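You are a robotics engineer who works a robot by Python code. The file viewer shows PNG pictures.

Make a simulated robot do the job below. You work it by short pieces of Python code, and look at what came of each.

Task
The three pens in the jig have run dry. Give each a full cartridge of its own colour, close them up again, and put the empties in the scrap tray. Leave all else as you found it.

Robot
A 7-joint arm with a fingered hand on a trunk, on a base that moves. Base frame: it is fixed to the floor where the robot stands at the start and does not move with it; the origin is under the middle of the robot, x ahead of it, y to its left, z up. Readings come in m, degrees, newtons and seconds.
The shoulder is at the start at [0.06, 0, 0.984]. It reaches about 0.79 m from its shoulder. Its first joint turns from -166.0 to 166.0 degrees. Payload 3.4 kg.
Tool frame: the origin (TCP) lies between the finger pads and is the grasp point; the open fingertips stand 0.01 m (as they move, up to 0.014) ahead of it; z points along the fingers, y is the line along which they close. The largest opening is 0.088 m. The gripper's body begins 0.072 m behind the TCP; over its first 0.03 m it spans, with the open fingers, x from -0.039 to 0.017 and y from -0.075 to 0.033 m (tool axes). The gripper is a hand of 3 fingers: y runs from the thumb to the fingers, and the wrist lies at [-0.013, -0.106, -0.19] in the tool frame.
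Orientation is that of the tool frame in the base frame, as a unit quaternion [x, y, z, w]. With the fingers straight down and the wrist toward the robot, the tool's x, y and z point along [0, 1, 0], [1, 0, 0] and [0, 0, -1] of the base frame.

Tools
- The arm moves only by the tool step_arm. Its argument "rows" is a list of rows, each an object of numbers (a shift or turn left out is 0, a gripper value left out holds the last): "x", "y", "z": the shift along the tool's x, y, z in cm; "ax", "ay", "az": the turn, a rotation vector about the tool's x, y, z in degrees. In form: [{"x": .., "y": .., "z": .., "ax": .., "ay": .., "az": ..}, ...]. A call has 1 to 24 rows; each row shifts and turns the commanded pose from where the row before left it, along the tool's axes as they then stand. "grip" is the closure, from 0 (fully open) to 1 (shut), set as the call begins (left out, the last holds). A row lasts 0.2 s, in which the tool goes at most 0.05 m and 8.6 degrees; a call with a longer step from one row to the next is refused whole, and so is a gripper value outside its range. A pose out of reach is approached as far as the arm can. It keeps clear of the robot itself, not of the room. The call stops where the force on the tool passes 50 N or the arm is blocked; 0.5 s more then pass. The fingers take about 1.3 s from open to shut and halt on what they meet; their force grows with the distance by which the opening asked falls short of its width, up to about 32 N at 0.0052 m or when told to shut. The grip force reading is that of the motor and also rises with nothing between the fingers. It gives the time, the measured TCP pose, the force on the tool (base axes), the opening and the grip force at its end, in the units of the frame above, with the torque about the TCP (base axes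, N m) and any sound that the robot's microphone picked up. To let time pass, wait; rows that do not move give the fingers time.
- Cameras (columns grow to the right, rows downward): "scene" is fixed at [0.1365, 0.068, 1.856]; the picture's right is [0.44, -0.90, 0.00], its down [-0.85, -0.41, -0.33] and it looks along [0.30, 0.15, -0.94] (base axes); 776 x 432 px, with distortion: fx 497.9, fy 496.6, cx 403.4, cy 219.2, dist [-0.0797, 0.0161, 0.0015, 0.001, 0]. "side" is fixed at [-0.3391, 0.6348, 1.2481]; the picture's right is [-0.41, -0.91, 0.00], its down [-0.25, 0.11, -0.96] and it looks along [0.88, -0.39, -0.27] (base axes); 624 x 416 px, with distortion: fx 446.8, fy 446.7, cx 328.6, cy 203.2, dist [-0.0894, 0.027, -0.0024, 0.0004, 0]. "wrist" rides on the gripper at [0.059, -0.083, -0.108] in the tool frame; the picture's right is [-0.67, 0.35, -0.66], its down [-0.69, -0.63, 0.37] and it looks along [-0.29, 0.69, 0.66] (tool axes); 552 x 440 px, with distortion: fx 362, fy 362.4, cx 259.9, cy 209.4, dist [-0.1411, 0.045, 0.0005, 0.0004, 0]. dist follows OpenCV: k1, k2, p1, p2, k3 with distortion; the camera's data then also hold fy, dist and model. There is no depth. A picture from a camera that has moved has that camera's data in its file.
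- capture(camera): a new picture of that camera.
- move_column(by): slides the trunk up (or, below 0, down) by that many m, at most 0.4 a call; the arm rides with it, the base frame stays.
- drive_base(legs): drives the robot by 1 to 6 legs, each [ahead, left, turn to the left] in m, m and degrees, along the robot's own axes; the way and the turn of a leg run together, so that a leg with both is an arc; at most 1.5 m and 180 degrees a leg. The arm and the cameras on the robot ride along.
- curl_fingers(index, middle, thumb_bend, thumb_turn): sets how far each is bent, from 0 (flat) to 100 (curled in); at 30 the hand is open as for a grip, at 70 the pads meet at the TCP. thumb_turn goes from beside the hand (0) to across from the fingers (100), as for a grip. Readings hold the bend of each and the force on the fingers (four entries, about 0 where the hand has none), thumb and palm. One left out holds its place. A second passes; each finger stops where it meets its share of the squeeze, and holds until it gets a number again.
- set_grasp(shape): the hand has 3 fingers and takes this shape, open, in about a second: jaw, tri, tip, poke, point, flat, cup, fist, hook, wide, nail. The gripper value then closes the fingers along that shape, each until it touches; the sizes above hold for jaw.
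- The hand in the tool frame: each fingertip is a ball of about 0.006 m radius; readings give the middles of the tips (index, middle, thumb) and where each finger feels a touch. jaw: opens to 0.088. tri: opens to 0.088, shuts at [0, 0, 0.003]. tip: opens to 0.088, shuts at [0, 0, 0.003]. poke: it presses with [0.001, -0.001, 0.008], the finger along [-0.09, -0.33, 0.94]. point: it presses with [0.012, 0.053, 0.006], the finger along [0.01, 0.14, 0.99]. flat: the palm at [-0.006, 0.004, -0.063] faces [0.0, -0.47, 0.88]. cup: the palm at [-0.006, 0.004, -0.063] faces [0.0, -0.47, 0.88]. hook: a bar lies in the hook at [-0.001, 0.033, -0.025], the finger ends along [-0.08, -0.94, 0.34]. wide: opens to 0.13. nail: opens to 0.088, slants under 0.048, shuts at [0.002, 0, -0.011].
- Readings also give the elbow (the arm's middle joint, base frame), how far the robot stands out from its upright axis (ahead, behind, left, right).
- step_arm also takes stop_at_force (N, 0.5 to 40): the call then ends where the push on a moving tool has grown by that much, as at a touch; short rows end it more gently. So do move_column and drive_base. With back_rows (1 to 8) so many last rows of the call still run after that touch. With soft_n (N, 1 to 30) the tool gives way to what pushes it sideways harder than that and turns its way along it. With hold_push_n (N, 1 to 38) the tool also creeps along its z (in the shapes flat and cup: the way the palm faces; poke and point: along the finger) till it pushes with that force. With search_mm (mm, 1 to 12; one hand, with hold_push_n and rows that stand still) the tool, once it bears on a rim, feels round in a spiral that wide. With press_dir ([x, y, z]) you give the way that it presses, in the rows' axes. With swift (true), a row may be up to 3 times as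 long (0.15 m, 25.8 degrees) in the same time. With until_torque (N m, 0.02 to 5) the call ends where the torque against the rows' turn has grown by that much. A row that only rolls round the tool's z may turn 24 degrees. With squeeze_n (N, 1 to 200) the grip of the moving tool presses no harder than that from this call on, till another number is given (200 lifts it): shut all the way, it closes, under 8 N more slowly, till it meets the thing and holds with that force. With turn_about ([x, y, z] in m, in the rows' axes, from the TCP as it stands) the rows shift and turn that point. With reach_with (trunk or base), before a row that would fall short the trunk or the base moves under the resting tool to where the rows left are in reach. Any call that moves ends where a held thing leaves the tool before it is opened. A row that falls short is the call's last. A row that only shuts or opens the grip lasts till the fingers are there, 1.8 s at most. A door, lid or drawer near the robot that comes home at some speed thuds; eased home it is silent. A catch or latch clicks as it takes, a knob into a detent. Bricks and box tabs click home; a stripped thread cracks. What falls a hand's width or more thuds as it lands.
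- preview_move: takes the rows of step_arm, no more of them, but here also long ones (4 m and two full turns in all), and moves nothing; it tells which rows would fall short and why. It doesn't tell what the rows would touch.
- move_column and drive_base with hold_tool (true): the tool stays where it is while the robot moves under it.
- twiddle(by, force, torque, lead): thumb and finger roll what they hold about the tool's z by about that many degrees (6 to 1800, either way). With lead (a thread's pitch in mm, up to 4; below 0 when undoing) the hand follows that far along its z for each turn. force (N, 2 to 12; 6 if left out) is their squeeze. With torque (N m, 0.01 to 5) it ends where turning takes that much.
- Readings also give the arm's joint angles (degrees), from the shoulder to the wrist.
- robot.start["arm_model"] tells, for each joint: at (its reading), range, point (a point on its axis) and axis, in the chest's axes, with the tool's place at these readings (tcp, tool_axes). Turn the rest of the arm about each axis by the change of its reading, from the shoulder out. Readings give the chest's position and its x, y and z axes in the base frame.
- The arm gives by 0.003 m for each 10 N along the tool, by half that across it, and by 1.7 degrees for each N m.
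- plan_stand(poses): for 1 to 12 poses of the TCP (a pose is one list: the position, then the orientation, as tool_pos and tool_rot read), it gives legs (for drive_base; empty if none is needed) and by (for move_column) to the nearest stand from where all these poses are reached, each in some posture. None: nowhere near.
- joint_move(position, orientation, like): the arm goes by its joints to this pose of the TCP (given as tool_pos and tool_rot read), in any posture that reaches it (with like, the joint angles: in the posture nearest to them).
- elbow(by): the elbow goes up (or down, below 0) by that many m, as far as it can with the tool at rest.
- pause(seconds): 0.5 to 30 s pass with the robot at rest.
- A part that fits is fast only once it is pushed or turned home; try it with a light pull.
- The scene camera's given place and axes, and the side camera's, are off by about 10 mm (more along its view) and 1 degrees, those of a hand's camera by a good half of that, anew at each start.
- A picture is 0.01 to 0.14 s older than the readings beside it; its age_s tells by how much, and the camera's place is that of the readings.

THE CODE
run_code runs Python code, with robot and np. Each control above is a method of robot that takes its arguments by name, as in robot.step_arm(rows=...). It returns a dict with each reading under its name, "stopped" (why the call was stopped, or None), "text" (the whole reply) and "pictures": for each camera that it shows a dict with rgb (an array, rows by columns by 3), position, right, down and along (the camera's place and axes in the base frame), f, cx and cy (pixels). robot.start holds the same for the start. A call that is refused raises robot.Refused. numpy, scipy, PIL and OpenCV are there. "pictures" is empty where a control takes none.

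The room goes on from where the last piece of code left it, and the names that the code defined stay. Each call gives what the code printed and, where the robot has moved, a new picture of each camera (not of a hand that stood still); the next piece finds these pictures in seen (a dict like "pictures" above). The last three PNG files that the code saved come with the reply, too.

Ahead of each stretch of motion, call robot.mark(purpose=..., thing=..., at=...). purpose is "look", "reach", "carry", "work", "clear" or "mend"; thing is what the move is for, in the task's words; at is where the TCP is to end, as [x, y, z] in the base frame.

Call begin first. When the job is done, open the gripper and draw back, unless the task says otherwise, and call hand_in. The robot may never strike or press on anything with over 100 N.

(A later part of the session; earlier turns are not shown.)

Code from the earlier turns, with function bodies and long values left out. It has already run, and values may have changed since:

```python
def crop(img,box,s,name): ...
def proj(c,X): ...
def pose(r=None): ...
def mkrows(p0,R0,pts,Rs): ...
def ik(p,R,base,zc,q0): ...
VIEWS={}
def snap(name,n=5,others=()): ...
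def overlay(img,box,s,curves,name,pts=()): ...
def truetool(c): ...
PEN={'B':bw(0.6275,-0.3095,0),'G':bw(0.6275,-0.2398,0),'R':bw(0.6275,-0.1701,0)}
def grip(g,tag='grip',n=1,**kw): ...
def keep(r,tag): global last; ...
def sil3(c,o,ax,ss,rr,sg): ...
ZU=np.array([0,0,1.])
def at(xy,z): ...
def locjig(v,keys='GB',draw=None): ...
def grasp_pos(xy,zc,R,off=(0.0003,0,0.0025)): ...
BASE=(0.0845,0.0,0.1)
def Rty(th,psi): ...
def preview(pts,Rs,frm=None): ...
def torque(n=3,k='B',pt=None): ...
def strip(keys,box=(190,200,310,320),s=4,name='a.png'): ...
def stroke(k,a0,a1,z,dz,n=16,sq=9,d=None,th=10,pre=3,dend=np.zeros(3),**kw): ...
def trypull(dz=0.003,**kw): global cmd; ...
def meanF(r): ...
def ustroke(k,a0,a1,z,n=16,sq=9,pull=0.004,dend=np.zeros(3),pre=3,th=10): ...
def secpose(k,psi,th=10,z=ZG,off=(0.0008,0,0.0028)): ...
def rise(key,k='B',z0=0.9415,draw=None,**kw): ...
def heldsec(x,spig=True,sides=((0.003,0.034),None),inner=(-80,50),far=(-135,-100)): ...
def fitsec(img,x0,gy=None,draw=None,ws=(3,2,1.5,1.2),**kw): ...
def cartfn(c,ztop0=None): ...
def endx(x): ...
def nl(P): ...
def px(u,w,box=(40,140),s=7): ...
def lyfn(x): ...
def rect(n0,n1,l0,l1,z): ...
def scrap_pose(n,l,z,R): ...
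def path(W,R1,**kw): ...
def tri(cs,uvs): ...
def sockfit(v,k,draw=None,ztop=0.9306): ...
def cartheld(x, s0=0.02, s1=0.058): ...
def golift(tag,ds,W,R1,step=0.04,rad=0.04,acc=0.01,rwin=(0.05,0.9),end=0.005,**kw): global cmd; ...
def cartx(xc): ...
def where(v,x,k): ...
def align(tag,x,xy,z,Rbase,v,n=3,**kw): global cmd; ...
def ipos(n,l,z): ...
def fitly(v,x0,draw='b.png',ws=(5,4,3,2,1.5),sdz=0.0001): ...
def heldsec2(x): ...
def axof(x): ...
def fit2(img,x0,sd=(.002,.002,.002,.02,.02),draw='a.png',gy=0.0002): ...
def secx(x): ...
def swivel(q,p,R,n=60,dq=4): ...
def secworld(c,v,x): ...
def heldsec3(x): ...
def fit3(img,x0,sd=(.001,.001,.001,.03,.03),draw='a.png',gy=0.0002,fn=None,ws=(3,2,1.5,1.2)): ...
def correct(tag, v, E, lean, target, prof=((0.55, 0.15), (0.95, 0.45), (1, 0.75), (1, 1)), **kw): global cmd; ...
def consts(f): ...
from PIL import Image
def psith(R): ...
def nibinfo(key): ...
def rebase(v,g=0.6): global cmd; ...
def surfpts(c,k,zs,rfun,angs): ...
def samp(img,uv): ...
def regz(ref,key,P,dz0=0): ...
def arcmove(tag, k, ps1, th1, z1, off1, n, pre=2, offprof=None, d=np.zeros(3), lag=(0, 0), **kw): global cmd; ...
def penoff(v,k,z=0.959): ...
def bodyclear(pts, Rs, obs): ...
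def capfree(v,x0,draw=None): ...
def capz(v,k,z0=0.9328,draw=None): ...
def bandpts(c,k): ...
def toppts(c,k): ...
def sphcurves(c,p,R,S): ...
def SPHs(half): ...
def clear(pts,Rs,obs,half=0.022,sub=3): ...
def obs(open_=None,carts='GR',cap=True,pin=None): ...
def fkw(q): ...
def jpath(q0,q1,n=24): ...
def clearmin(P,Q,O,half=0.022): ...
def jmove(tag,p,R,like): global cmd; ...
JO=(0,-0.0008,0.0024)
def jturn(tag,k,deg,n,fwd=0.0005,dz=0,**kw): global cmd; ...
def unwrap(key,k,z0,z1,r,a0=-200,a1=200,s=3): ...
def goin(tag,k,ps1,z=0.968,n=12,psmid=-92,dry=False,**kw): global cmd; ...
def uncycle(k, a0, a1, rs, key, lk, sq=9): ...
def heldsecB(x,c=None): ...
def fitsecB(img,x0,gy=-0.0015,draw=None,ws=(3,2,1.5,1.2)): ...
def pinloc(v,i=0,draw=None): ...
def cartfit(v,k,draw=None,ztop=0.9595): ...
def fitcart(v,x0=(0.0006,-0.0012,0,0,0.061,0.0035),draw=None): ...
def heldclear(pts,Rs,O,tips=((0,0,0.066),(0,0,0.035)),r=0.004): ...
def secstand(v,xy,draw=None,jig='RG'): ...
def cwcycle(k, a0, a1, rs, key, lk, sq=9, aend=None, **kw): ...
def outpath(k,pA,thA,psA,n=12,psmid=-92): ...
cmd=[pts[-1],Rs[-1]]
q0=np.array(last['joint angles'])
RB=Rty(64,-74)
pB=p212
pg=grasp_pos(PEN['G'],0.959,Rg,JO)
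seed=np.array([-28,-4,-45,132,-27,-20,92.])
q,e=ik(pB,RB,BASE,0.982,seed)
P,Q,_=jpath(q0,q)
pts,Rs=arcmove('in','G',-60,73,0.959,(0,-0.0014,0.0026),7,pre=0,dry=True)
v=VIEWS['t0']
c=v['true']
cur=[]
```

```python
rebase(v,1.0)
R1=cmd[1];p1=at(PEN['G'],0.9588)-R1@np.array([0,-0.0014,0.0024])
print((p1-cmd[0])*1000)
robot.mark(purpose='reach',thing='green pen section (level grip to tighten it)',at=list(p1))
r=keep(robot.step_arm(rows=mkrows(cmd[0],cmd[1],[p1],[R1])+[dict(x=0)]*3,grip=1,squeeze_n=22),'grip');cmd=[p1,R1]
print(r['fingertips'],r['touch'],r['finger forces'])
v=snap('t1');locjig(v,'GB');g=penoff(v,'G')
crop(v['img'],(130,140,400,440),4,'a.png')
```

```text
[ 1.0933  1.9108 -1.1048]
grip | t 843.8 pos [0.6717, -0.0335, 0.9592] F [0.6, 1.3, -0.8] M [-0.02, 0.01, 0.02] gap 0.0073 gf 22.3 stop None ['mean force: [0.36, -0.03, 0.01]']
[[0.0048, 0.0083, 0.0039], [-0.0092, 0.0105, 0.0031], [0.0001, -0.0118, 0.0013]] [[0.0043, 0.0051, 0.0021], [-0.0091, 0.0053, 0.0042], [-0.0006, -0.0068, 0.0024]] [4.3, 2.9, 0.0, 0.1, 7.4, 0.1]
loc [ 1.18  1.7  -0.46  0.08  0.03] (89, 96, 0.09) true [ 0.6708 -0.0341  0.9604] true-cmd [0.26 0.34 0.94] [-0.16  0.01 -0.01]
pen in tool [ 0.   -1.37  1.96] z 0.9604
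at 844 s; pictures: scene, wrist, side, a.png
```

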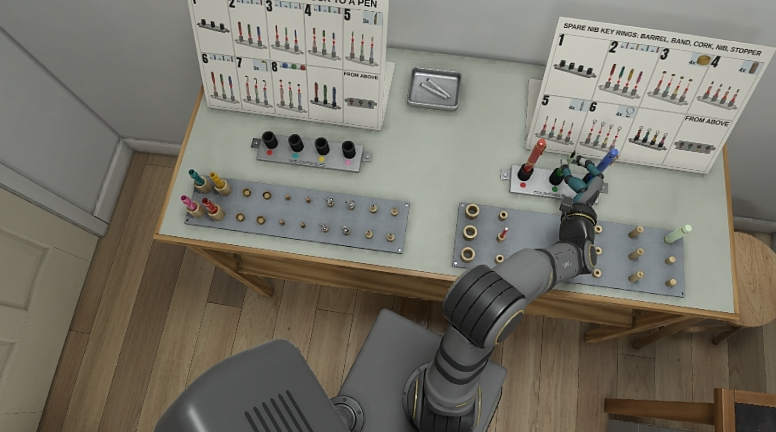

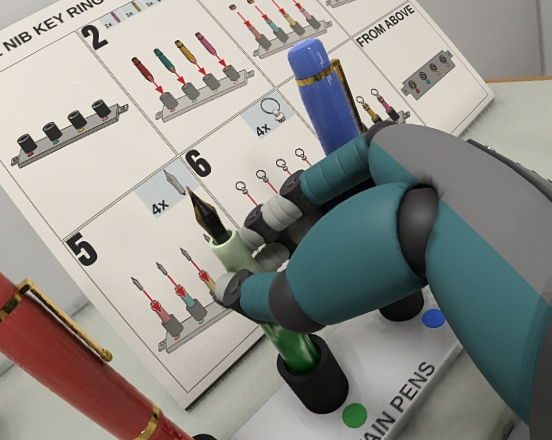

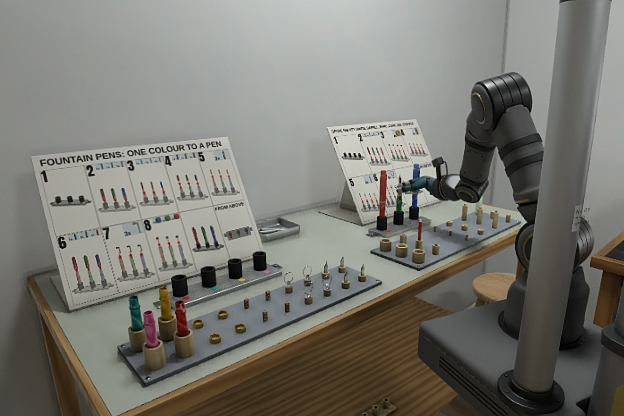

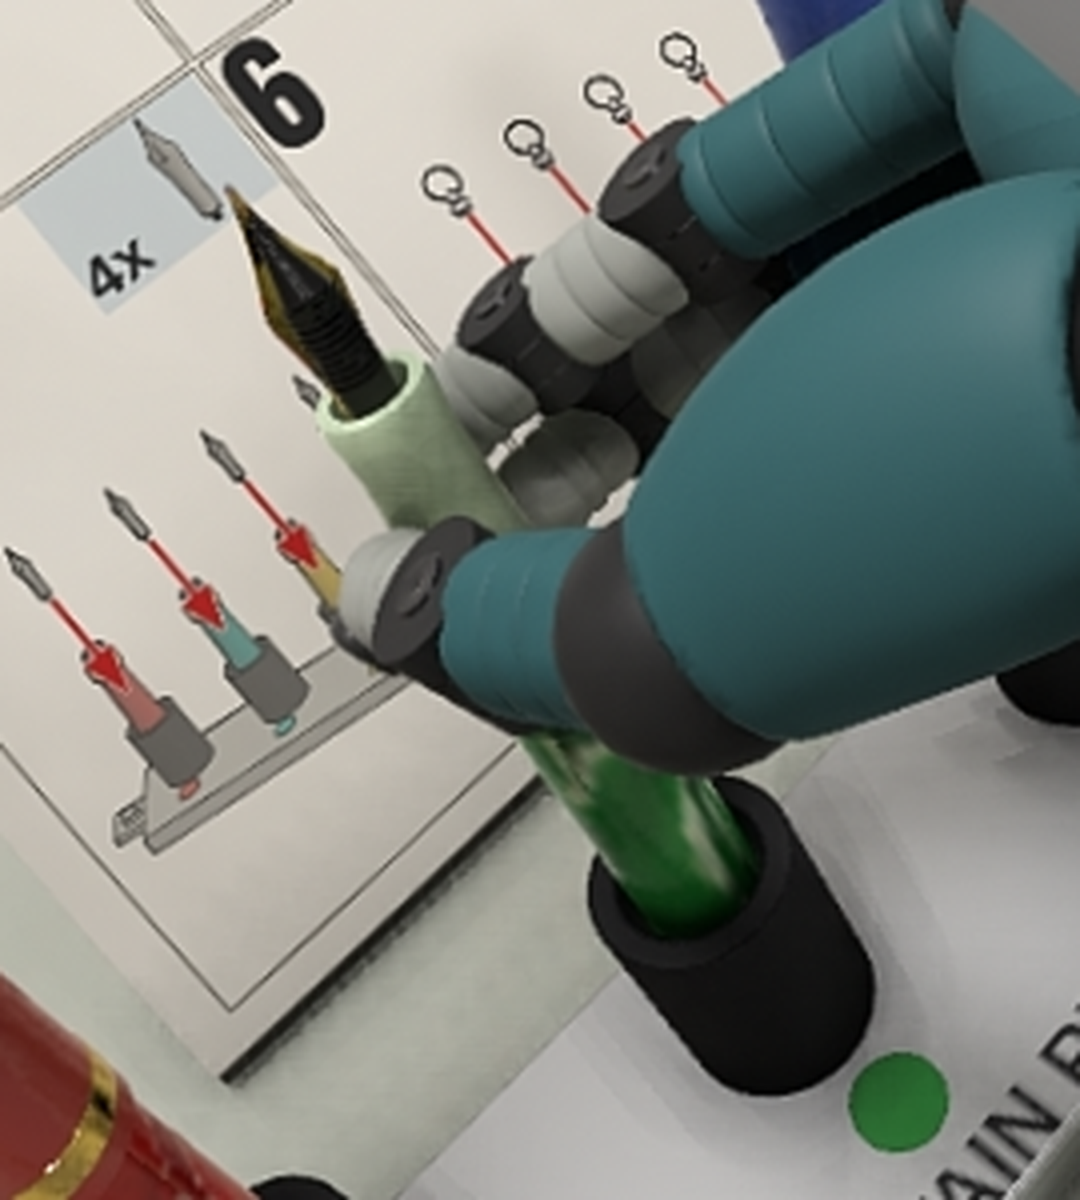

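```python
r=keep(robot.pause(seconds=0.6),'wait');print(r['fingertips'],r['finger forces'])
robot.mark(purpose='work',thing='green pen section (tighten)',at=list(grasp_pos(PEN['G'],0.959,Rty(73,-108),JO)))
r=jturn('tighten','G',-48,17,fwd=0.0,until_torque=0.09)
F,M=torque(2,'G')
v=snap('t2');locjig(v,'GB');g=penoff(v,'G')
strip(['t1','t2'],(130,140,400,440),3)
```

```text
wait | t 844.4 pos [0.6713, -0.0307, 0.9601] F [1.6, 3.0, 1.0] M [-0.09, -0.05, -0.02] gap 0.0055 gf 22.1 stop None ['mean force: [1.71, 2.63, 0.11]']
[[0.0041, 0.0067, 0.0033], [-0.0099, 0.0083, 0.0026], [-0.0011, -0.0095, 0.0023]] [11.4, 8.6, 0.0, 0.1, 20.6, 0.0]
tighten | t 850.3 pos [0.6751, -0.0298, 0.9591] F [13.3, 0.8, 0.0] M [-0.04, -0.02, 0.05] gap 0.0045 gf 21.7 stop None []
   [[0.0075, 0.0036, 0.0015], [-0.0109, 0.0093, 0.0032], [0.0005, -0.0072, 0.0013]] [[0.0059, 0.0054, -0.0033], [-0.0118, 0.0062, 0.0021], [0.0015, -0.0051, -0.0017]] [9.6, 10.8, 0.0, 0.1, 17.9, 0.0] [-60.2, 31.5, -54.3, 119.1, 75.2, -34.9, 50.6] [-107.5   72.6]
F [14.33  0.7   1.27] M [-0.063 -0.02   0.033] sd [0.026 0.016 0.017] about axis [-0.061 -0.025  0.013] t 851.3 [[0.0035, 0.0052, 0.0031], [-0.0092, 0.0084, 0.0027], [0.0015, -0.0062, 0.0025]] [9.2, 9.8, 0.0, 0.1, 16.5, 0.0]
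loc [-0.98  0.68 -0.8   0.06 -0.01] (48, 96, 0.08) true [ 0.6748 -0.0319  0.9591] true-cmd [ 6.11  1.3  -0.45] [-0.07  0.26 -0.11]
pen in tool [ 0.   -0.14 -4.01] z 0.9591
at 851 s; pictures: scene, wrist, side, a.png
```

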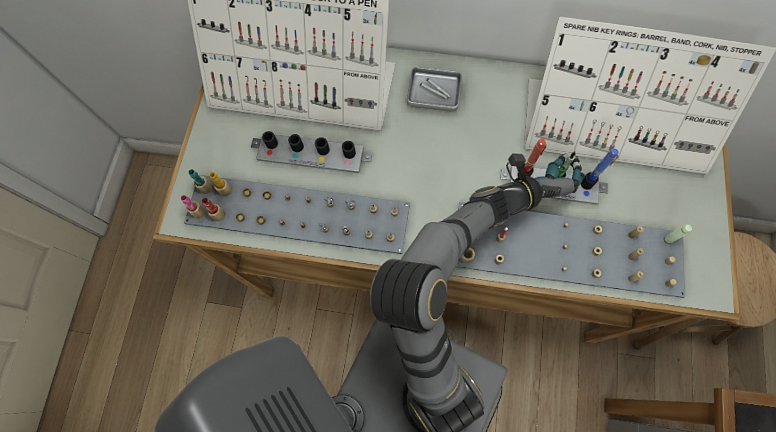

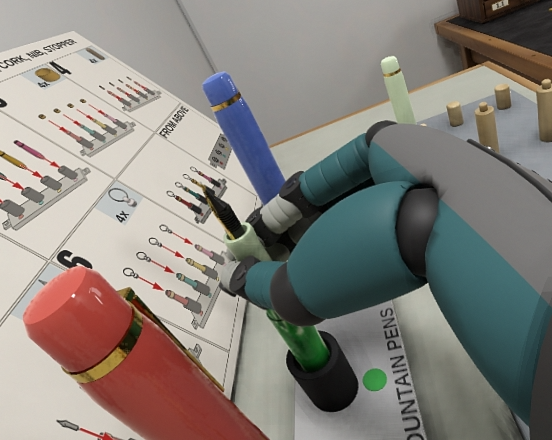

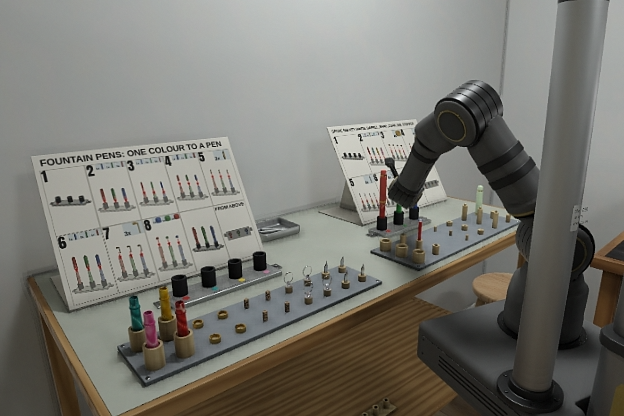

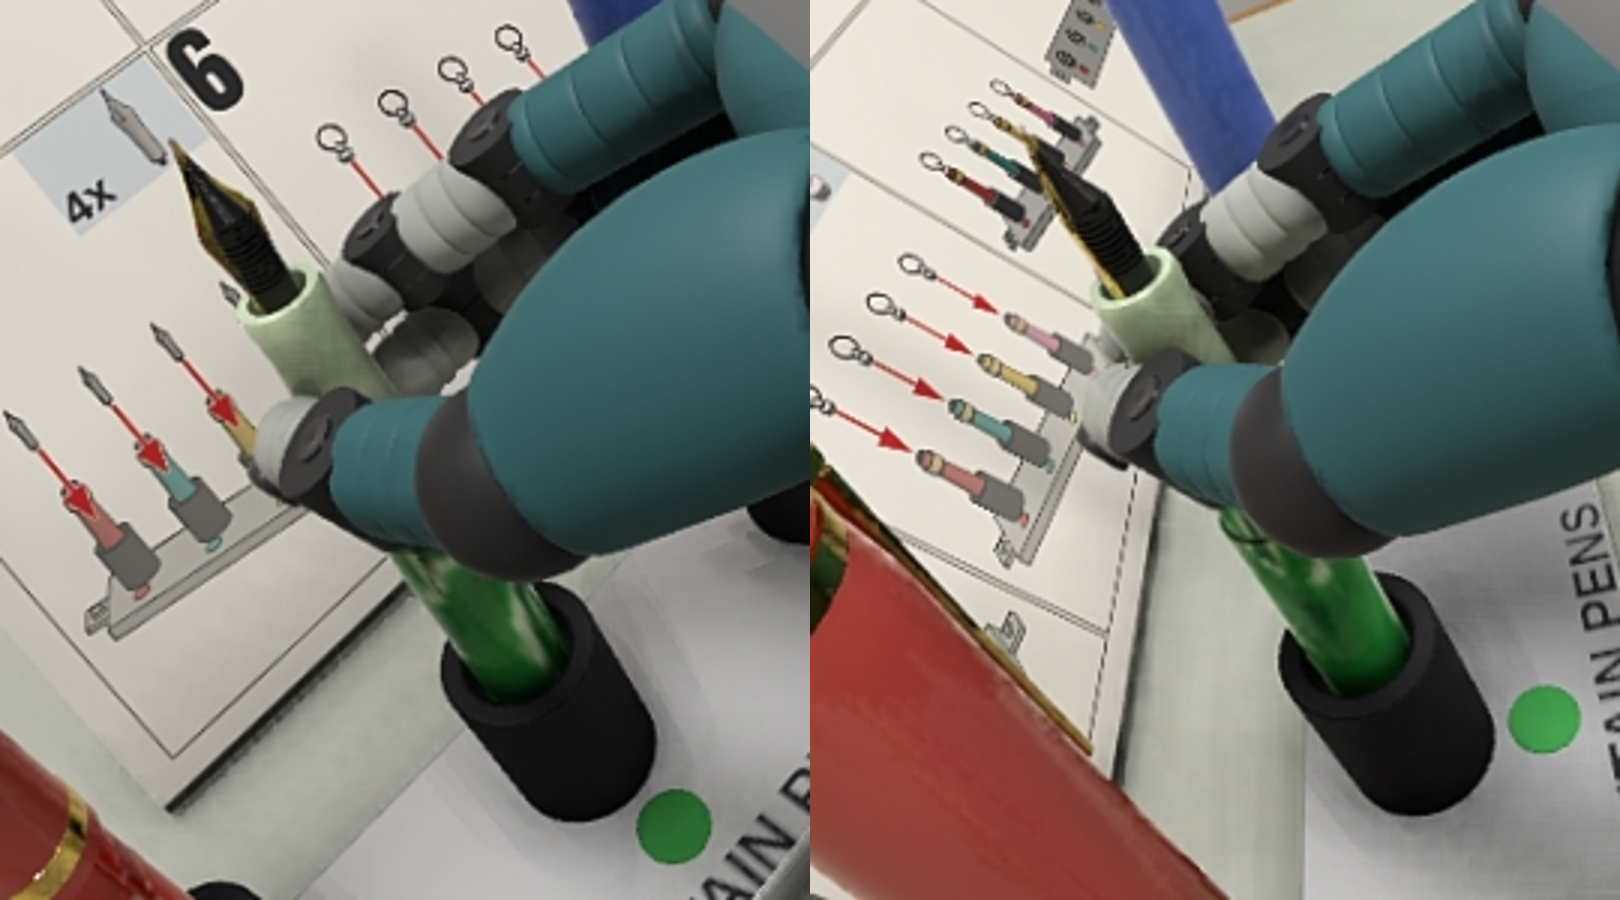

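```python
robot.mark(purpose='work',thing='green pen section (tighten)',at=list(grasp_pos(PEN['G'],0.959,Rty(73,-60),JO)))
r=arcmove('back','G',-60,73,0.9585,(0,-0.0014,0.003),7,pre=1,grip=0.68)
v=snap('t3');locjig(v,'GB');g=penoff(v,'G')
strip(['t0','t3'],(160,170,280,300),7)
```

```text
back | t 855.8 pos [0.6707, -0.034, 0.958] F [-0.1, 0.2, 0.1] M [0.0, 0.0, 0.03] gap 0.0286 gf 0.1 stop None []
   q [-18.9, 23.1, -39.3, 122.1, -40.0, -50.4, 117.0] [0.1, 0.0, 0.0, 0.0, 0.0, 0.1]
loc [ 0.07  1.8  -0.5   0.12  0.  ] (87, 96, 0.11) true [ 0.6702 -0.0356  0.9605] true-cmd [ 0.02 -0.72  1.08] [ 0.23 -0.01 -0.47]
pen in tool [ 0.   -1.92  3.52] z 0.9605
at 856 s; pictures: scene, wrist, side, a.png
```

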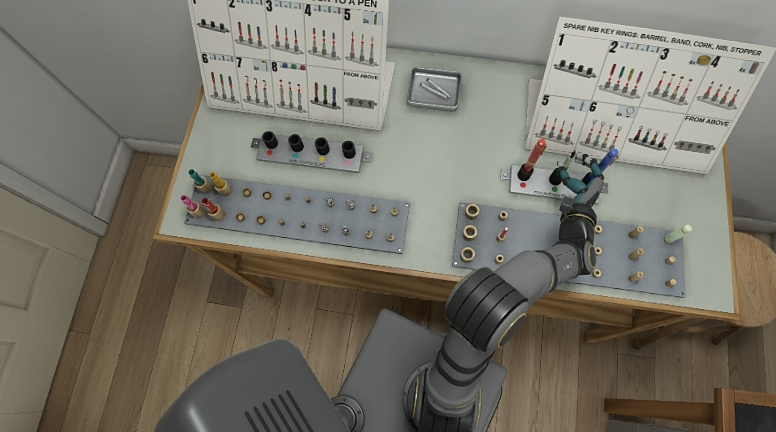

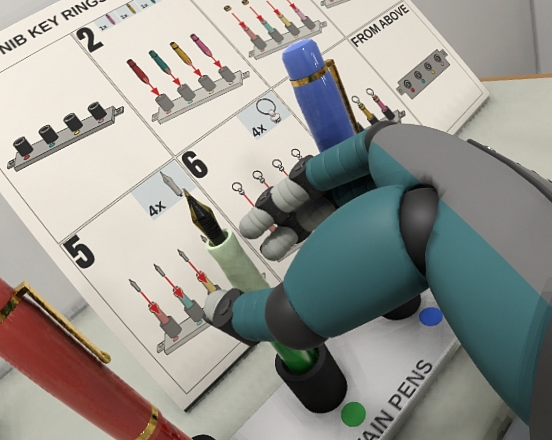

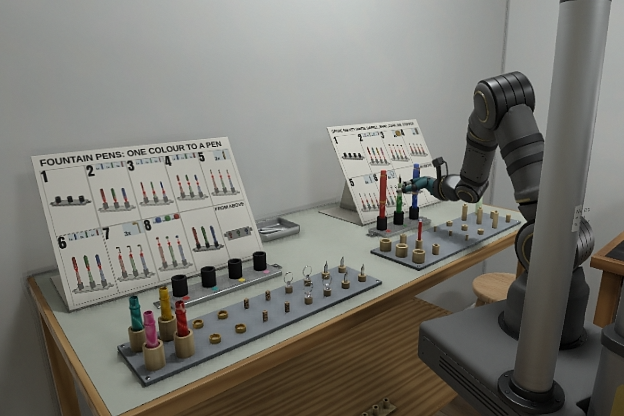

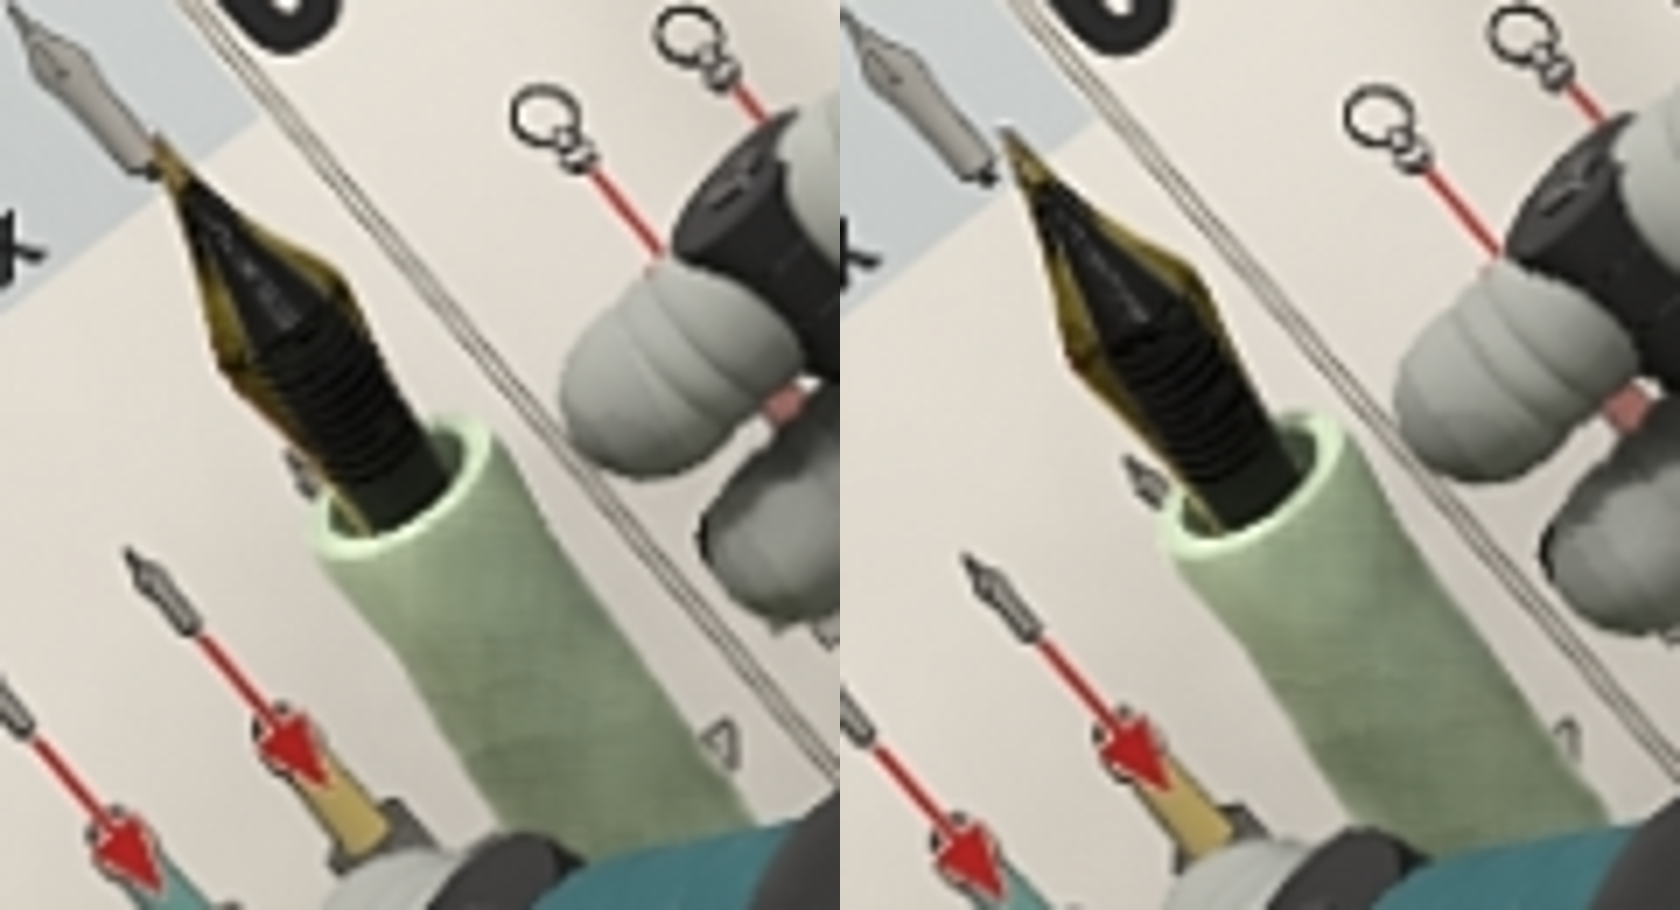

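```python
for k in ['f%d'%i for i in range(1,12)]+['g%d'%i for i in range(1,15)]+['h0','h1','h2','h3']:
    v=VIEWS[k];p,R=pose(v['r']);s=''
    ps,th=psith(R)
    if th>60 and 'true' in v:
        kk='G' if nl(p)[1]>-0.27 else 'B'
        pt,Rt=truetool(v['true']);a=Rt.T@ZU;o=Rt.T@(at(PEN[kk],0.959)-pt);g=o-a*o[0]/a[0];s=(kk,(g*1000).round(2),pt[2].round(4))
    print(k,v['r']['clock'],np.round([ps,th]),round(v['r']['finger_gap'],4),s,v['r']['wrist_force'],v['r']['moment'],v['r']['fingertips'] if th>60 else '')
```

```text
f1 524.8 [-0.  0.] 0.0463  [-0.4, -0.3, 0.1] [-0.01, 0.0, 0.01] 
f2 526.2 [-0.  0.] 0.0349  [0.8, 0.8, -0.7] [0.0, 0.01, 0.01] 
f3 527.7 [-0.  0.] 0.012  [0.8, 0.2, 0.9] [-0.01, 0.01, 0.0] 
f4 531.2 [-0.  0.] 0.0108  [0.7, -0.5, -0.2] [-0.01, 0.03, 0.01] 
f5 533.2 [ 0. -0.] 0.0113  [-0.7, 0.4, 0.3] [0.02, 0.0, 0.01] 
f6 535.8 [ 0. -1.] 0.0056  [-1.0, 1.9, 0.0] [0.0, 0.03, 0.0] 
f7 538.4 [-0. -0.] 0.0334  [-0.3, 0.2, -0.3] [0.01, 0.03, -0.01] 
f8 541.5 [-0. -0.] 0.0083  [-1.9, 1.5, 6.4] [0.0, -0.05, 0.0] 
f9 542.4 [-0.  0.] 0.008  [-3.1, 1.4, -0.1] [-0.04, -0.03, -0.03] 
f10 543.5 [-0. -0.] 0.0068  [-4.8, 0.6, -0.2] [0.02, 0.0, 0.0] 
f11 545.8 [-0.  0.] 0.0448  [0.1, -0.3, 0.9] [-0.01, 0.0, 0.0] 
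g1 547.4 [0. 0.] 0.0441  [-0.3, -0.3, 0.5] [0.01, -0.01, 0.03] 
g2 551.1 [0. 0.] 0.0107  [0.4, -0.1, -0.5] [0.02, -0.01, -0.02] 
g3 554.9 [-0. -1.] 0.0107  [1.3, -0.1, 0.4] [0.01, 0.01, -0.05] 
g4 556.8 [ 0. -1.] 0.0107  [0.1, 0.3, -0.6] [-0.03, -0.04, 0.01] 
g5 564.2 [-97.  64.] 0.0342 ('G', array([ 0.  ,  9.04, 81.53]), np.float64(0.9832)) [-0.1, 0.3, 0.0] [-0.01, 0.0, 0.0] [[0.0059, 0.024, 0.003], [-0.009, 0.0234, 0.004], [-0.0003, -0.0238, 0.0033]]
g6 565.9 [-106.   73.] 0.0319 ('G', array([ 0.  , -1.9 ,  2.56]), np.float64(0.9599)) [0.4, 0.5, -0.1] [-0.01, 0.04, -0.04] [[0.0048, 0.0215, 0.0033], [-0.0083, 0.0215, 0.0037], [0.0007, -0.0232, 0.0016]]
g7 567.8 [-106.   73.] 0.007 ('G', array([ 0.  , -1.53,  2.21]), np.float64(0.9595)) [-0.1, 0.7, 0.3] [0.03, 0.0, -0.01] [[0.0033, 0.0083, 0.003], [-0.0085, 0.0085, 0.0017], [-0.0003, -0.0106, 0.0013]]
g8 570.8 [-60.  73.] 0.0057 ('G', array([ 0.  , -1.55,  0.92]), np.float64(0.9589)) [0.7, -1.0, 1.2] [-0.06, -0.01, -0.09] [[0.0037, 0.0067, 0.0033], [-0.0085, 0.0075, 0.0014], [0.0009, -0.0111, 0.0017]]
g9 576.8 [-108.   73.] 0.028 ('G', array([0.  , 0.15, 3.04]), np.float64(0.9593)) [0.5, 0.4, 0.6] [-0.02, 0.03, 0.01] [[0.0049, 0.02, 0.0029], [-0.0093, 0.0204, 0.0042], [0.0003, -0.0222, 0.0021]]
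g10 578.8 [-108.   73.] 0.0057 ('G', array([ 0.  , -1.24,  1.3 ]), np.float64(0.9594)) [1.3, 0.3, 0.6] [-0.02, 0.03, 0.03] [[0.0059, 0.0061, 0.0033], [-0.0091, 0.009, 0.0033], [-0.0003, -0.0106, 0.0019]]
g11 581.5 [-58.  73.] 0.0052 ('G', array([ 0.  , -1.66,  1.14]), np.float64(0.9588)) [3.6, 0.7, 3.2] [-0.04, -0.05, -0.01] [[0.0035, 0.0072, 0.0031], [-0.009, 0.0076, 0.0025], [0.0016, -0.0118, 0.0022]]
g12 589.5 [-78.  22.] 0.0813  [0.1, 0.5, -0.8] [0.0, 0.03, 0.0] 
g13 592.8 [-130.   10.] 0.03  [0.0, -0.1, 0.6] [-0.05, -0.02, 0.04] 
g14 598.1 [30. 10.] 0.007  [-0.7, -0.6, -0.4] [0.0, 0.0, -0.02] 
h0 603.3 [-130.   10.] 0.0264  [-0.4, 0.0, 0.0] [0.05, 0.03, -0.02] 
h1 612.7 [-130.   10.] 0.0265  [1.2, 1.0, -0.4] [0.0, 0.0, 0.01] 
h2 622.1 [-130.   10.] 0.0307  [-0.2, -0.4, 0.4] [-0.03, 0.01, 0.01] 
h3 631.6 [-130.   10.] 0.0278  [-0.5, 0.0, -0.1] [0.03, -0.01, 0.0]
at 856 s; pictures: none, as the robot has not moved
```

```python
strip(['g6','t2','g9','g8','t3'],(170,170,270,290),4)
```

```text
at 856 s; pictures: a.png
```

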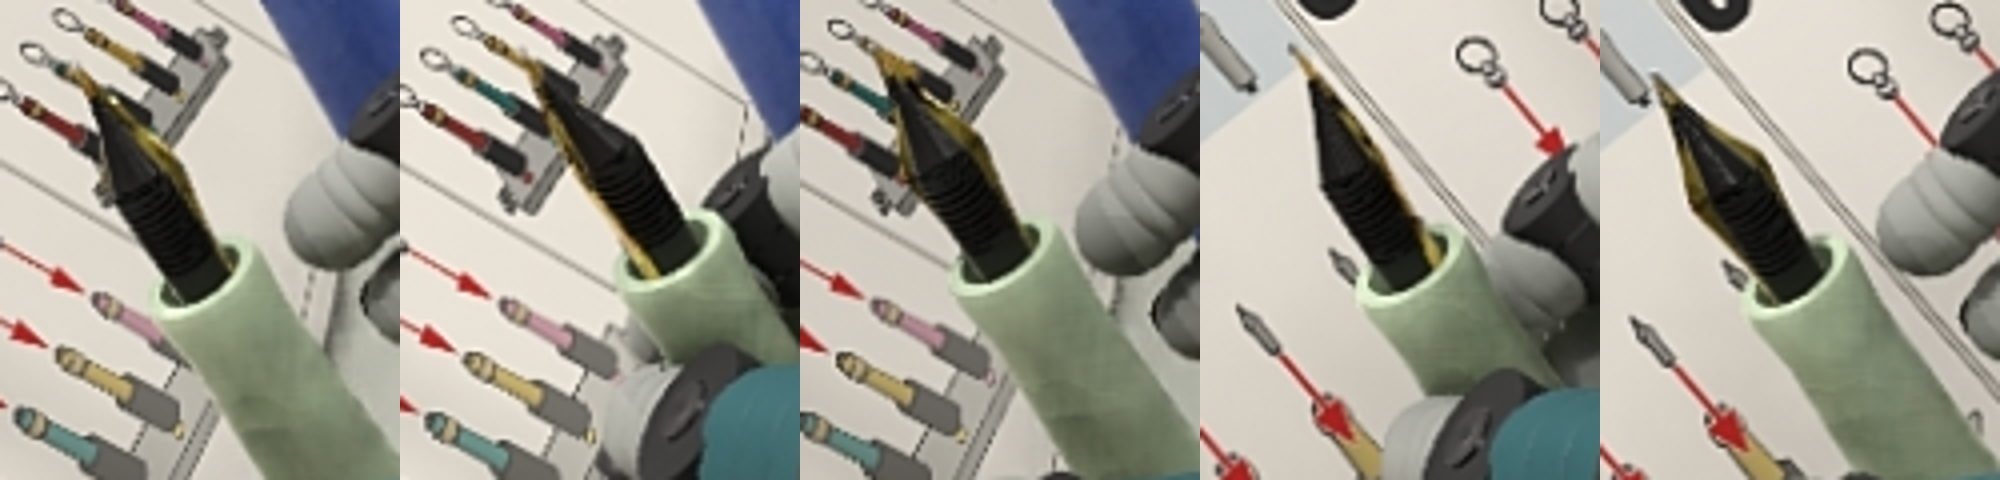

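```python
rebase(v:=VIEWS['t3'],0.7)
r=grip(1,n=2,squeeze_n=22)
v=snap('t4');locjig(v,'GB');g=penoff(v,'G');print(r['touch'],meanF(r))
```

```text
grip | t 857.5 pos [0.6711, -0.0339, 0.958] F [-0.4, 0.3, -0.1] M [0.01, 0.06, -0.03] gap 0.006 gf 21.9 stop None ['mean force: [0.17, -0.45, 0.12]']
   tips [[0.0071, 0.0068, 0.0041], [-0.0088, 0.0068, 0.0022], [0.0004, -0.0124, 0.002]] ff [13.3, 7.0, 0.0, 0.0, 20.0, 0.0]
loc [ 0.12  1.76 -0.43  0.11 -0.  ] (88, 96, 0.1) true [ 0.6705 -0.0354  0.9604] true-cmd [ 0.33 -0.04  0.3 ] [ 0.04  0.02 -0.2 ]
pen in tool [ 0.   -2.04  3.16] z 0.9604
[[0.0069, 0.0039, 0.0028], [-0.0093, 0.0048, 0.0044], [0.0002, -0.0078, 0.0016]] [ 0.17 -0.45  0.12]
at 858 s; pictures: scene, wrist, side
```

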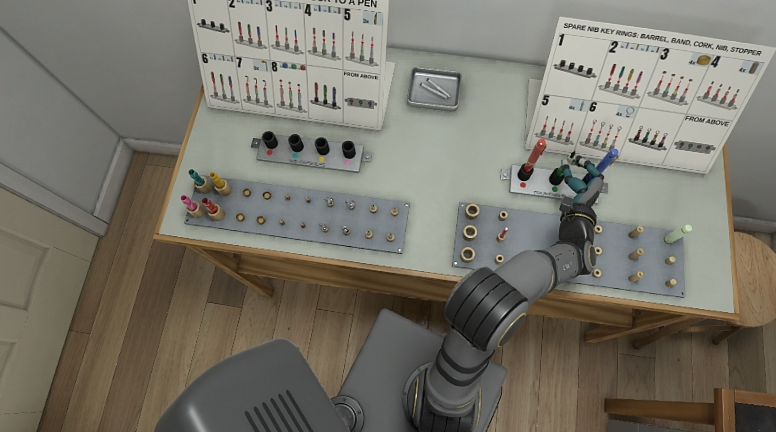

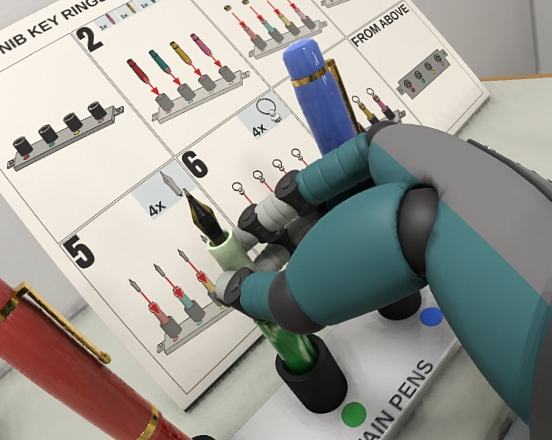

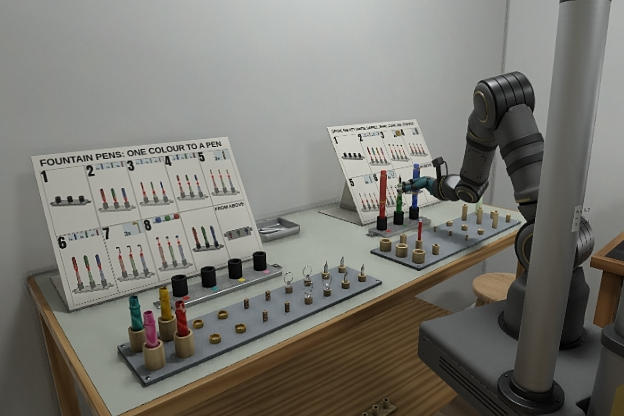

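```python
robot.mark(purpose='work',thing='green pen section (tighten)',at=list(grasp_pos(PEN['G'],0.959,Rty(73,-100),JO)))
r=jturn('tighten','G',-42,11,fwd=0.0,until_torque=0.1)
F,M=torque(1,'G')
v=snap('t5');locjig(v,'GB');g=penoff(v,'G')
strip(['t4','t5'],(160,170,280,300),7)
```

```text
tighten | t 859.8 pos [0.6699, -0.0335, 0.9605] F [-0.2, 0.9, 1.7] M [0.01, 0.04, 0.08] gap 0.005 gf 21.8 stop stopped in row 5: the torque grew by the amount asked; the commanded pose is now the measured one []
   [[0.0056, 0.0077, 0.0033], [-0.0093, 0.0084, 0.0029], [0.0008, -0.0112, 0.0014]] [[0.0059, 0.0038, 0.0023], [-0.0094, 0.0045, 0.0043], [0.0003, -0.0072, 0.0029]] [16.4, 6.4, 0.0, 0.0, 23.6, 0.1] [-33.7, 19.0, -43.3, 128.0, -6.0, -39.0, 96.7] [-77.1  72.6]
F [-0.65  0.3   1.3 ] M [-0.01   0.025  0.065] sd [0.02  0.015 0.015] about axis [-0.012  0.027  0.063] t 860.3 [[0.0056, 0.0077, 0.0033], [-0.0093, 0.0084, 0.0029], [0.0008, -0.0112, 0.0014]] [15.3, 6.2, 0.0, 0.0, 22.5, 0.0]
loc [ 2.11  1.73 -0.91  0.06  0.05] (67, 96, 0.1) true [ 0.6686 -0.0348  0.961 ] true-cmd [-1.34 -1.31  0.53] [ 0.02 -0.31 -0.01]
pen in tool [ 0.   -1.31  3.81] z 0.961
at 860 s; pictures: scene, wrist, side, a.png
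```

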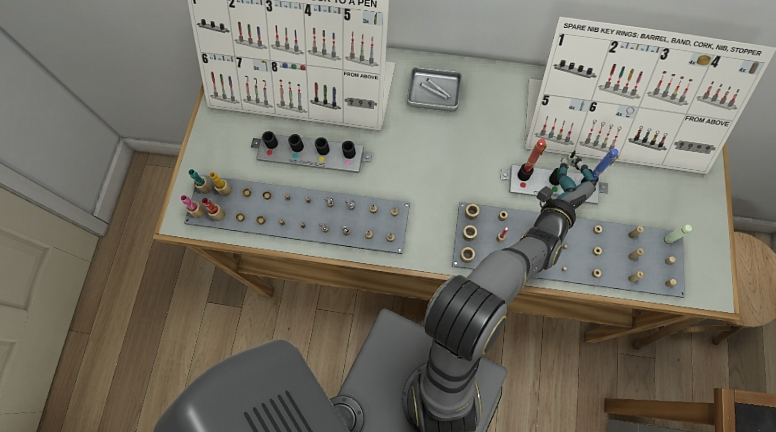

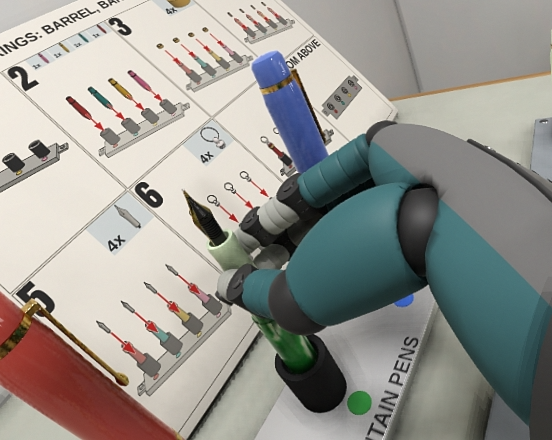

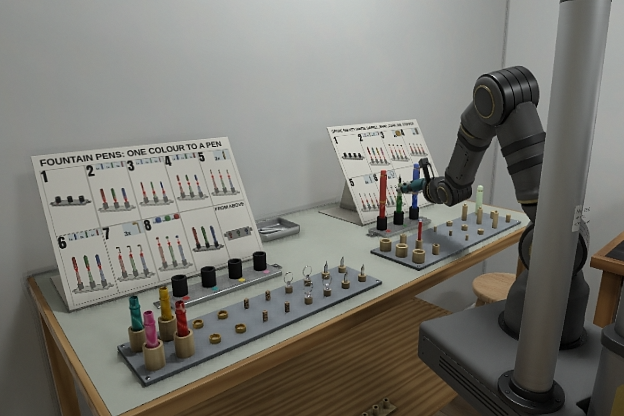

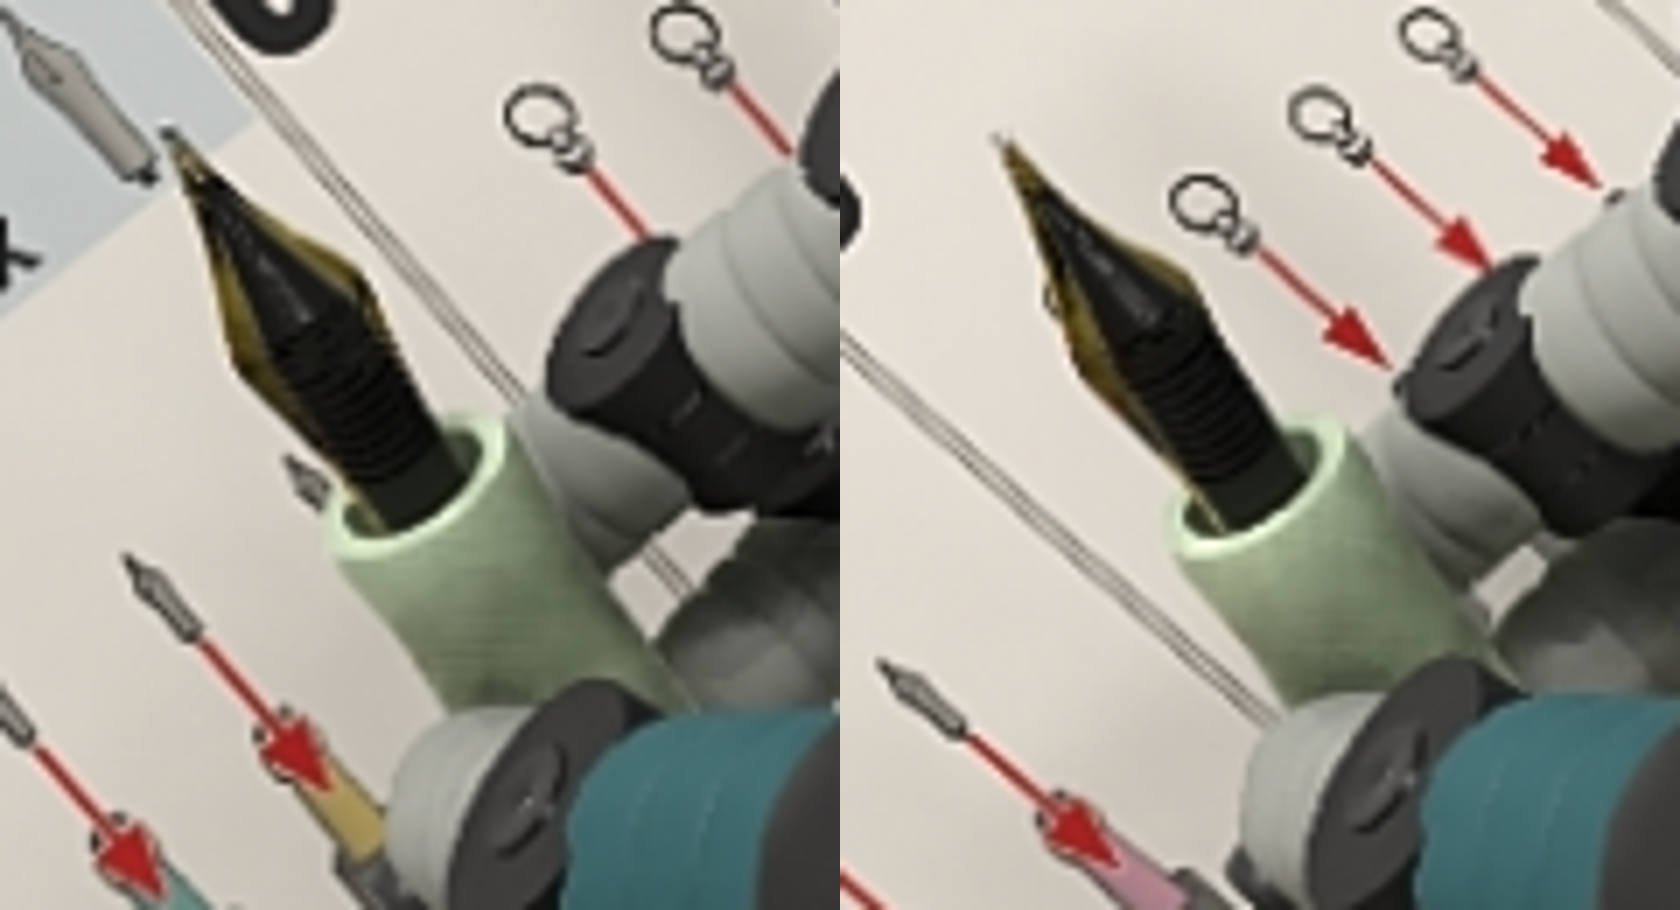

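```python
rebase(VIEWS['t5'],0.5)
r=jturn('tighten','G',-22,7,fwd=0.0004,until_torque=0.045)
F,M=torque(1,'G')
v=snap('t6');locjig(v,'GB');g=penoff(v,'G')
strip(['t5','t6'],(160,170,280,300),7)
```

```text
tighten | t 861.2 pos [0.6695, -0.0338, 0.9607] F [-0.1, 0.0, -0.5] M [-0.03, -0.01, 0.02] gap 0.0038 gf 21.3 stop stopped in row 3: the torque grew by the amount asked; the commanded pose is now the measured one []
   [[0.0056, 0.0077, 0.0033], [-0.0093, 0.0084, 0.0029], [0.0009, -0.0103, 0.0024]] [[0.0059, 0.004, 0.0038], [-0.0085, 0.0052, 0.0054], [0.0015, -0.0072, 0.0031]] [15.3, 6.4, 0.1, 0.0, 22.4, 0.0] [-36.3, 18.9, -44.0, 128.4, 1.1, -38.0, 92.3] [-79.9  72.8]
F [-0.8  -0.35 -0.3 ] M [-0.045  0.02   0.025] sd [0.015 0.03  0.005] about axis [-0.044  0.02   0.024] t 861.7 [[0.0056, 0.0077, 0.0033], [-0.0093, 0.0084, 0.0029], [0.0009, -0.0103, 0.0024]] [15.2, 6.2, 0.0, 0.0, 22.4, 0.0]
loc [ 0.06  1.31 -0.64  0.09  0.  ] (59, 96, 0.08) true [ 0.6684 -0.035   0.9612] true-cmd [-1.12 -1.19  0.51] [-0.14 -0.18 -0.13]
pen in tool [ 0.   -1.56  3.99] z 0.9612
at 862 s; pictures: scene, wrist, side, a.png
```

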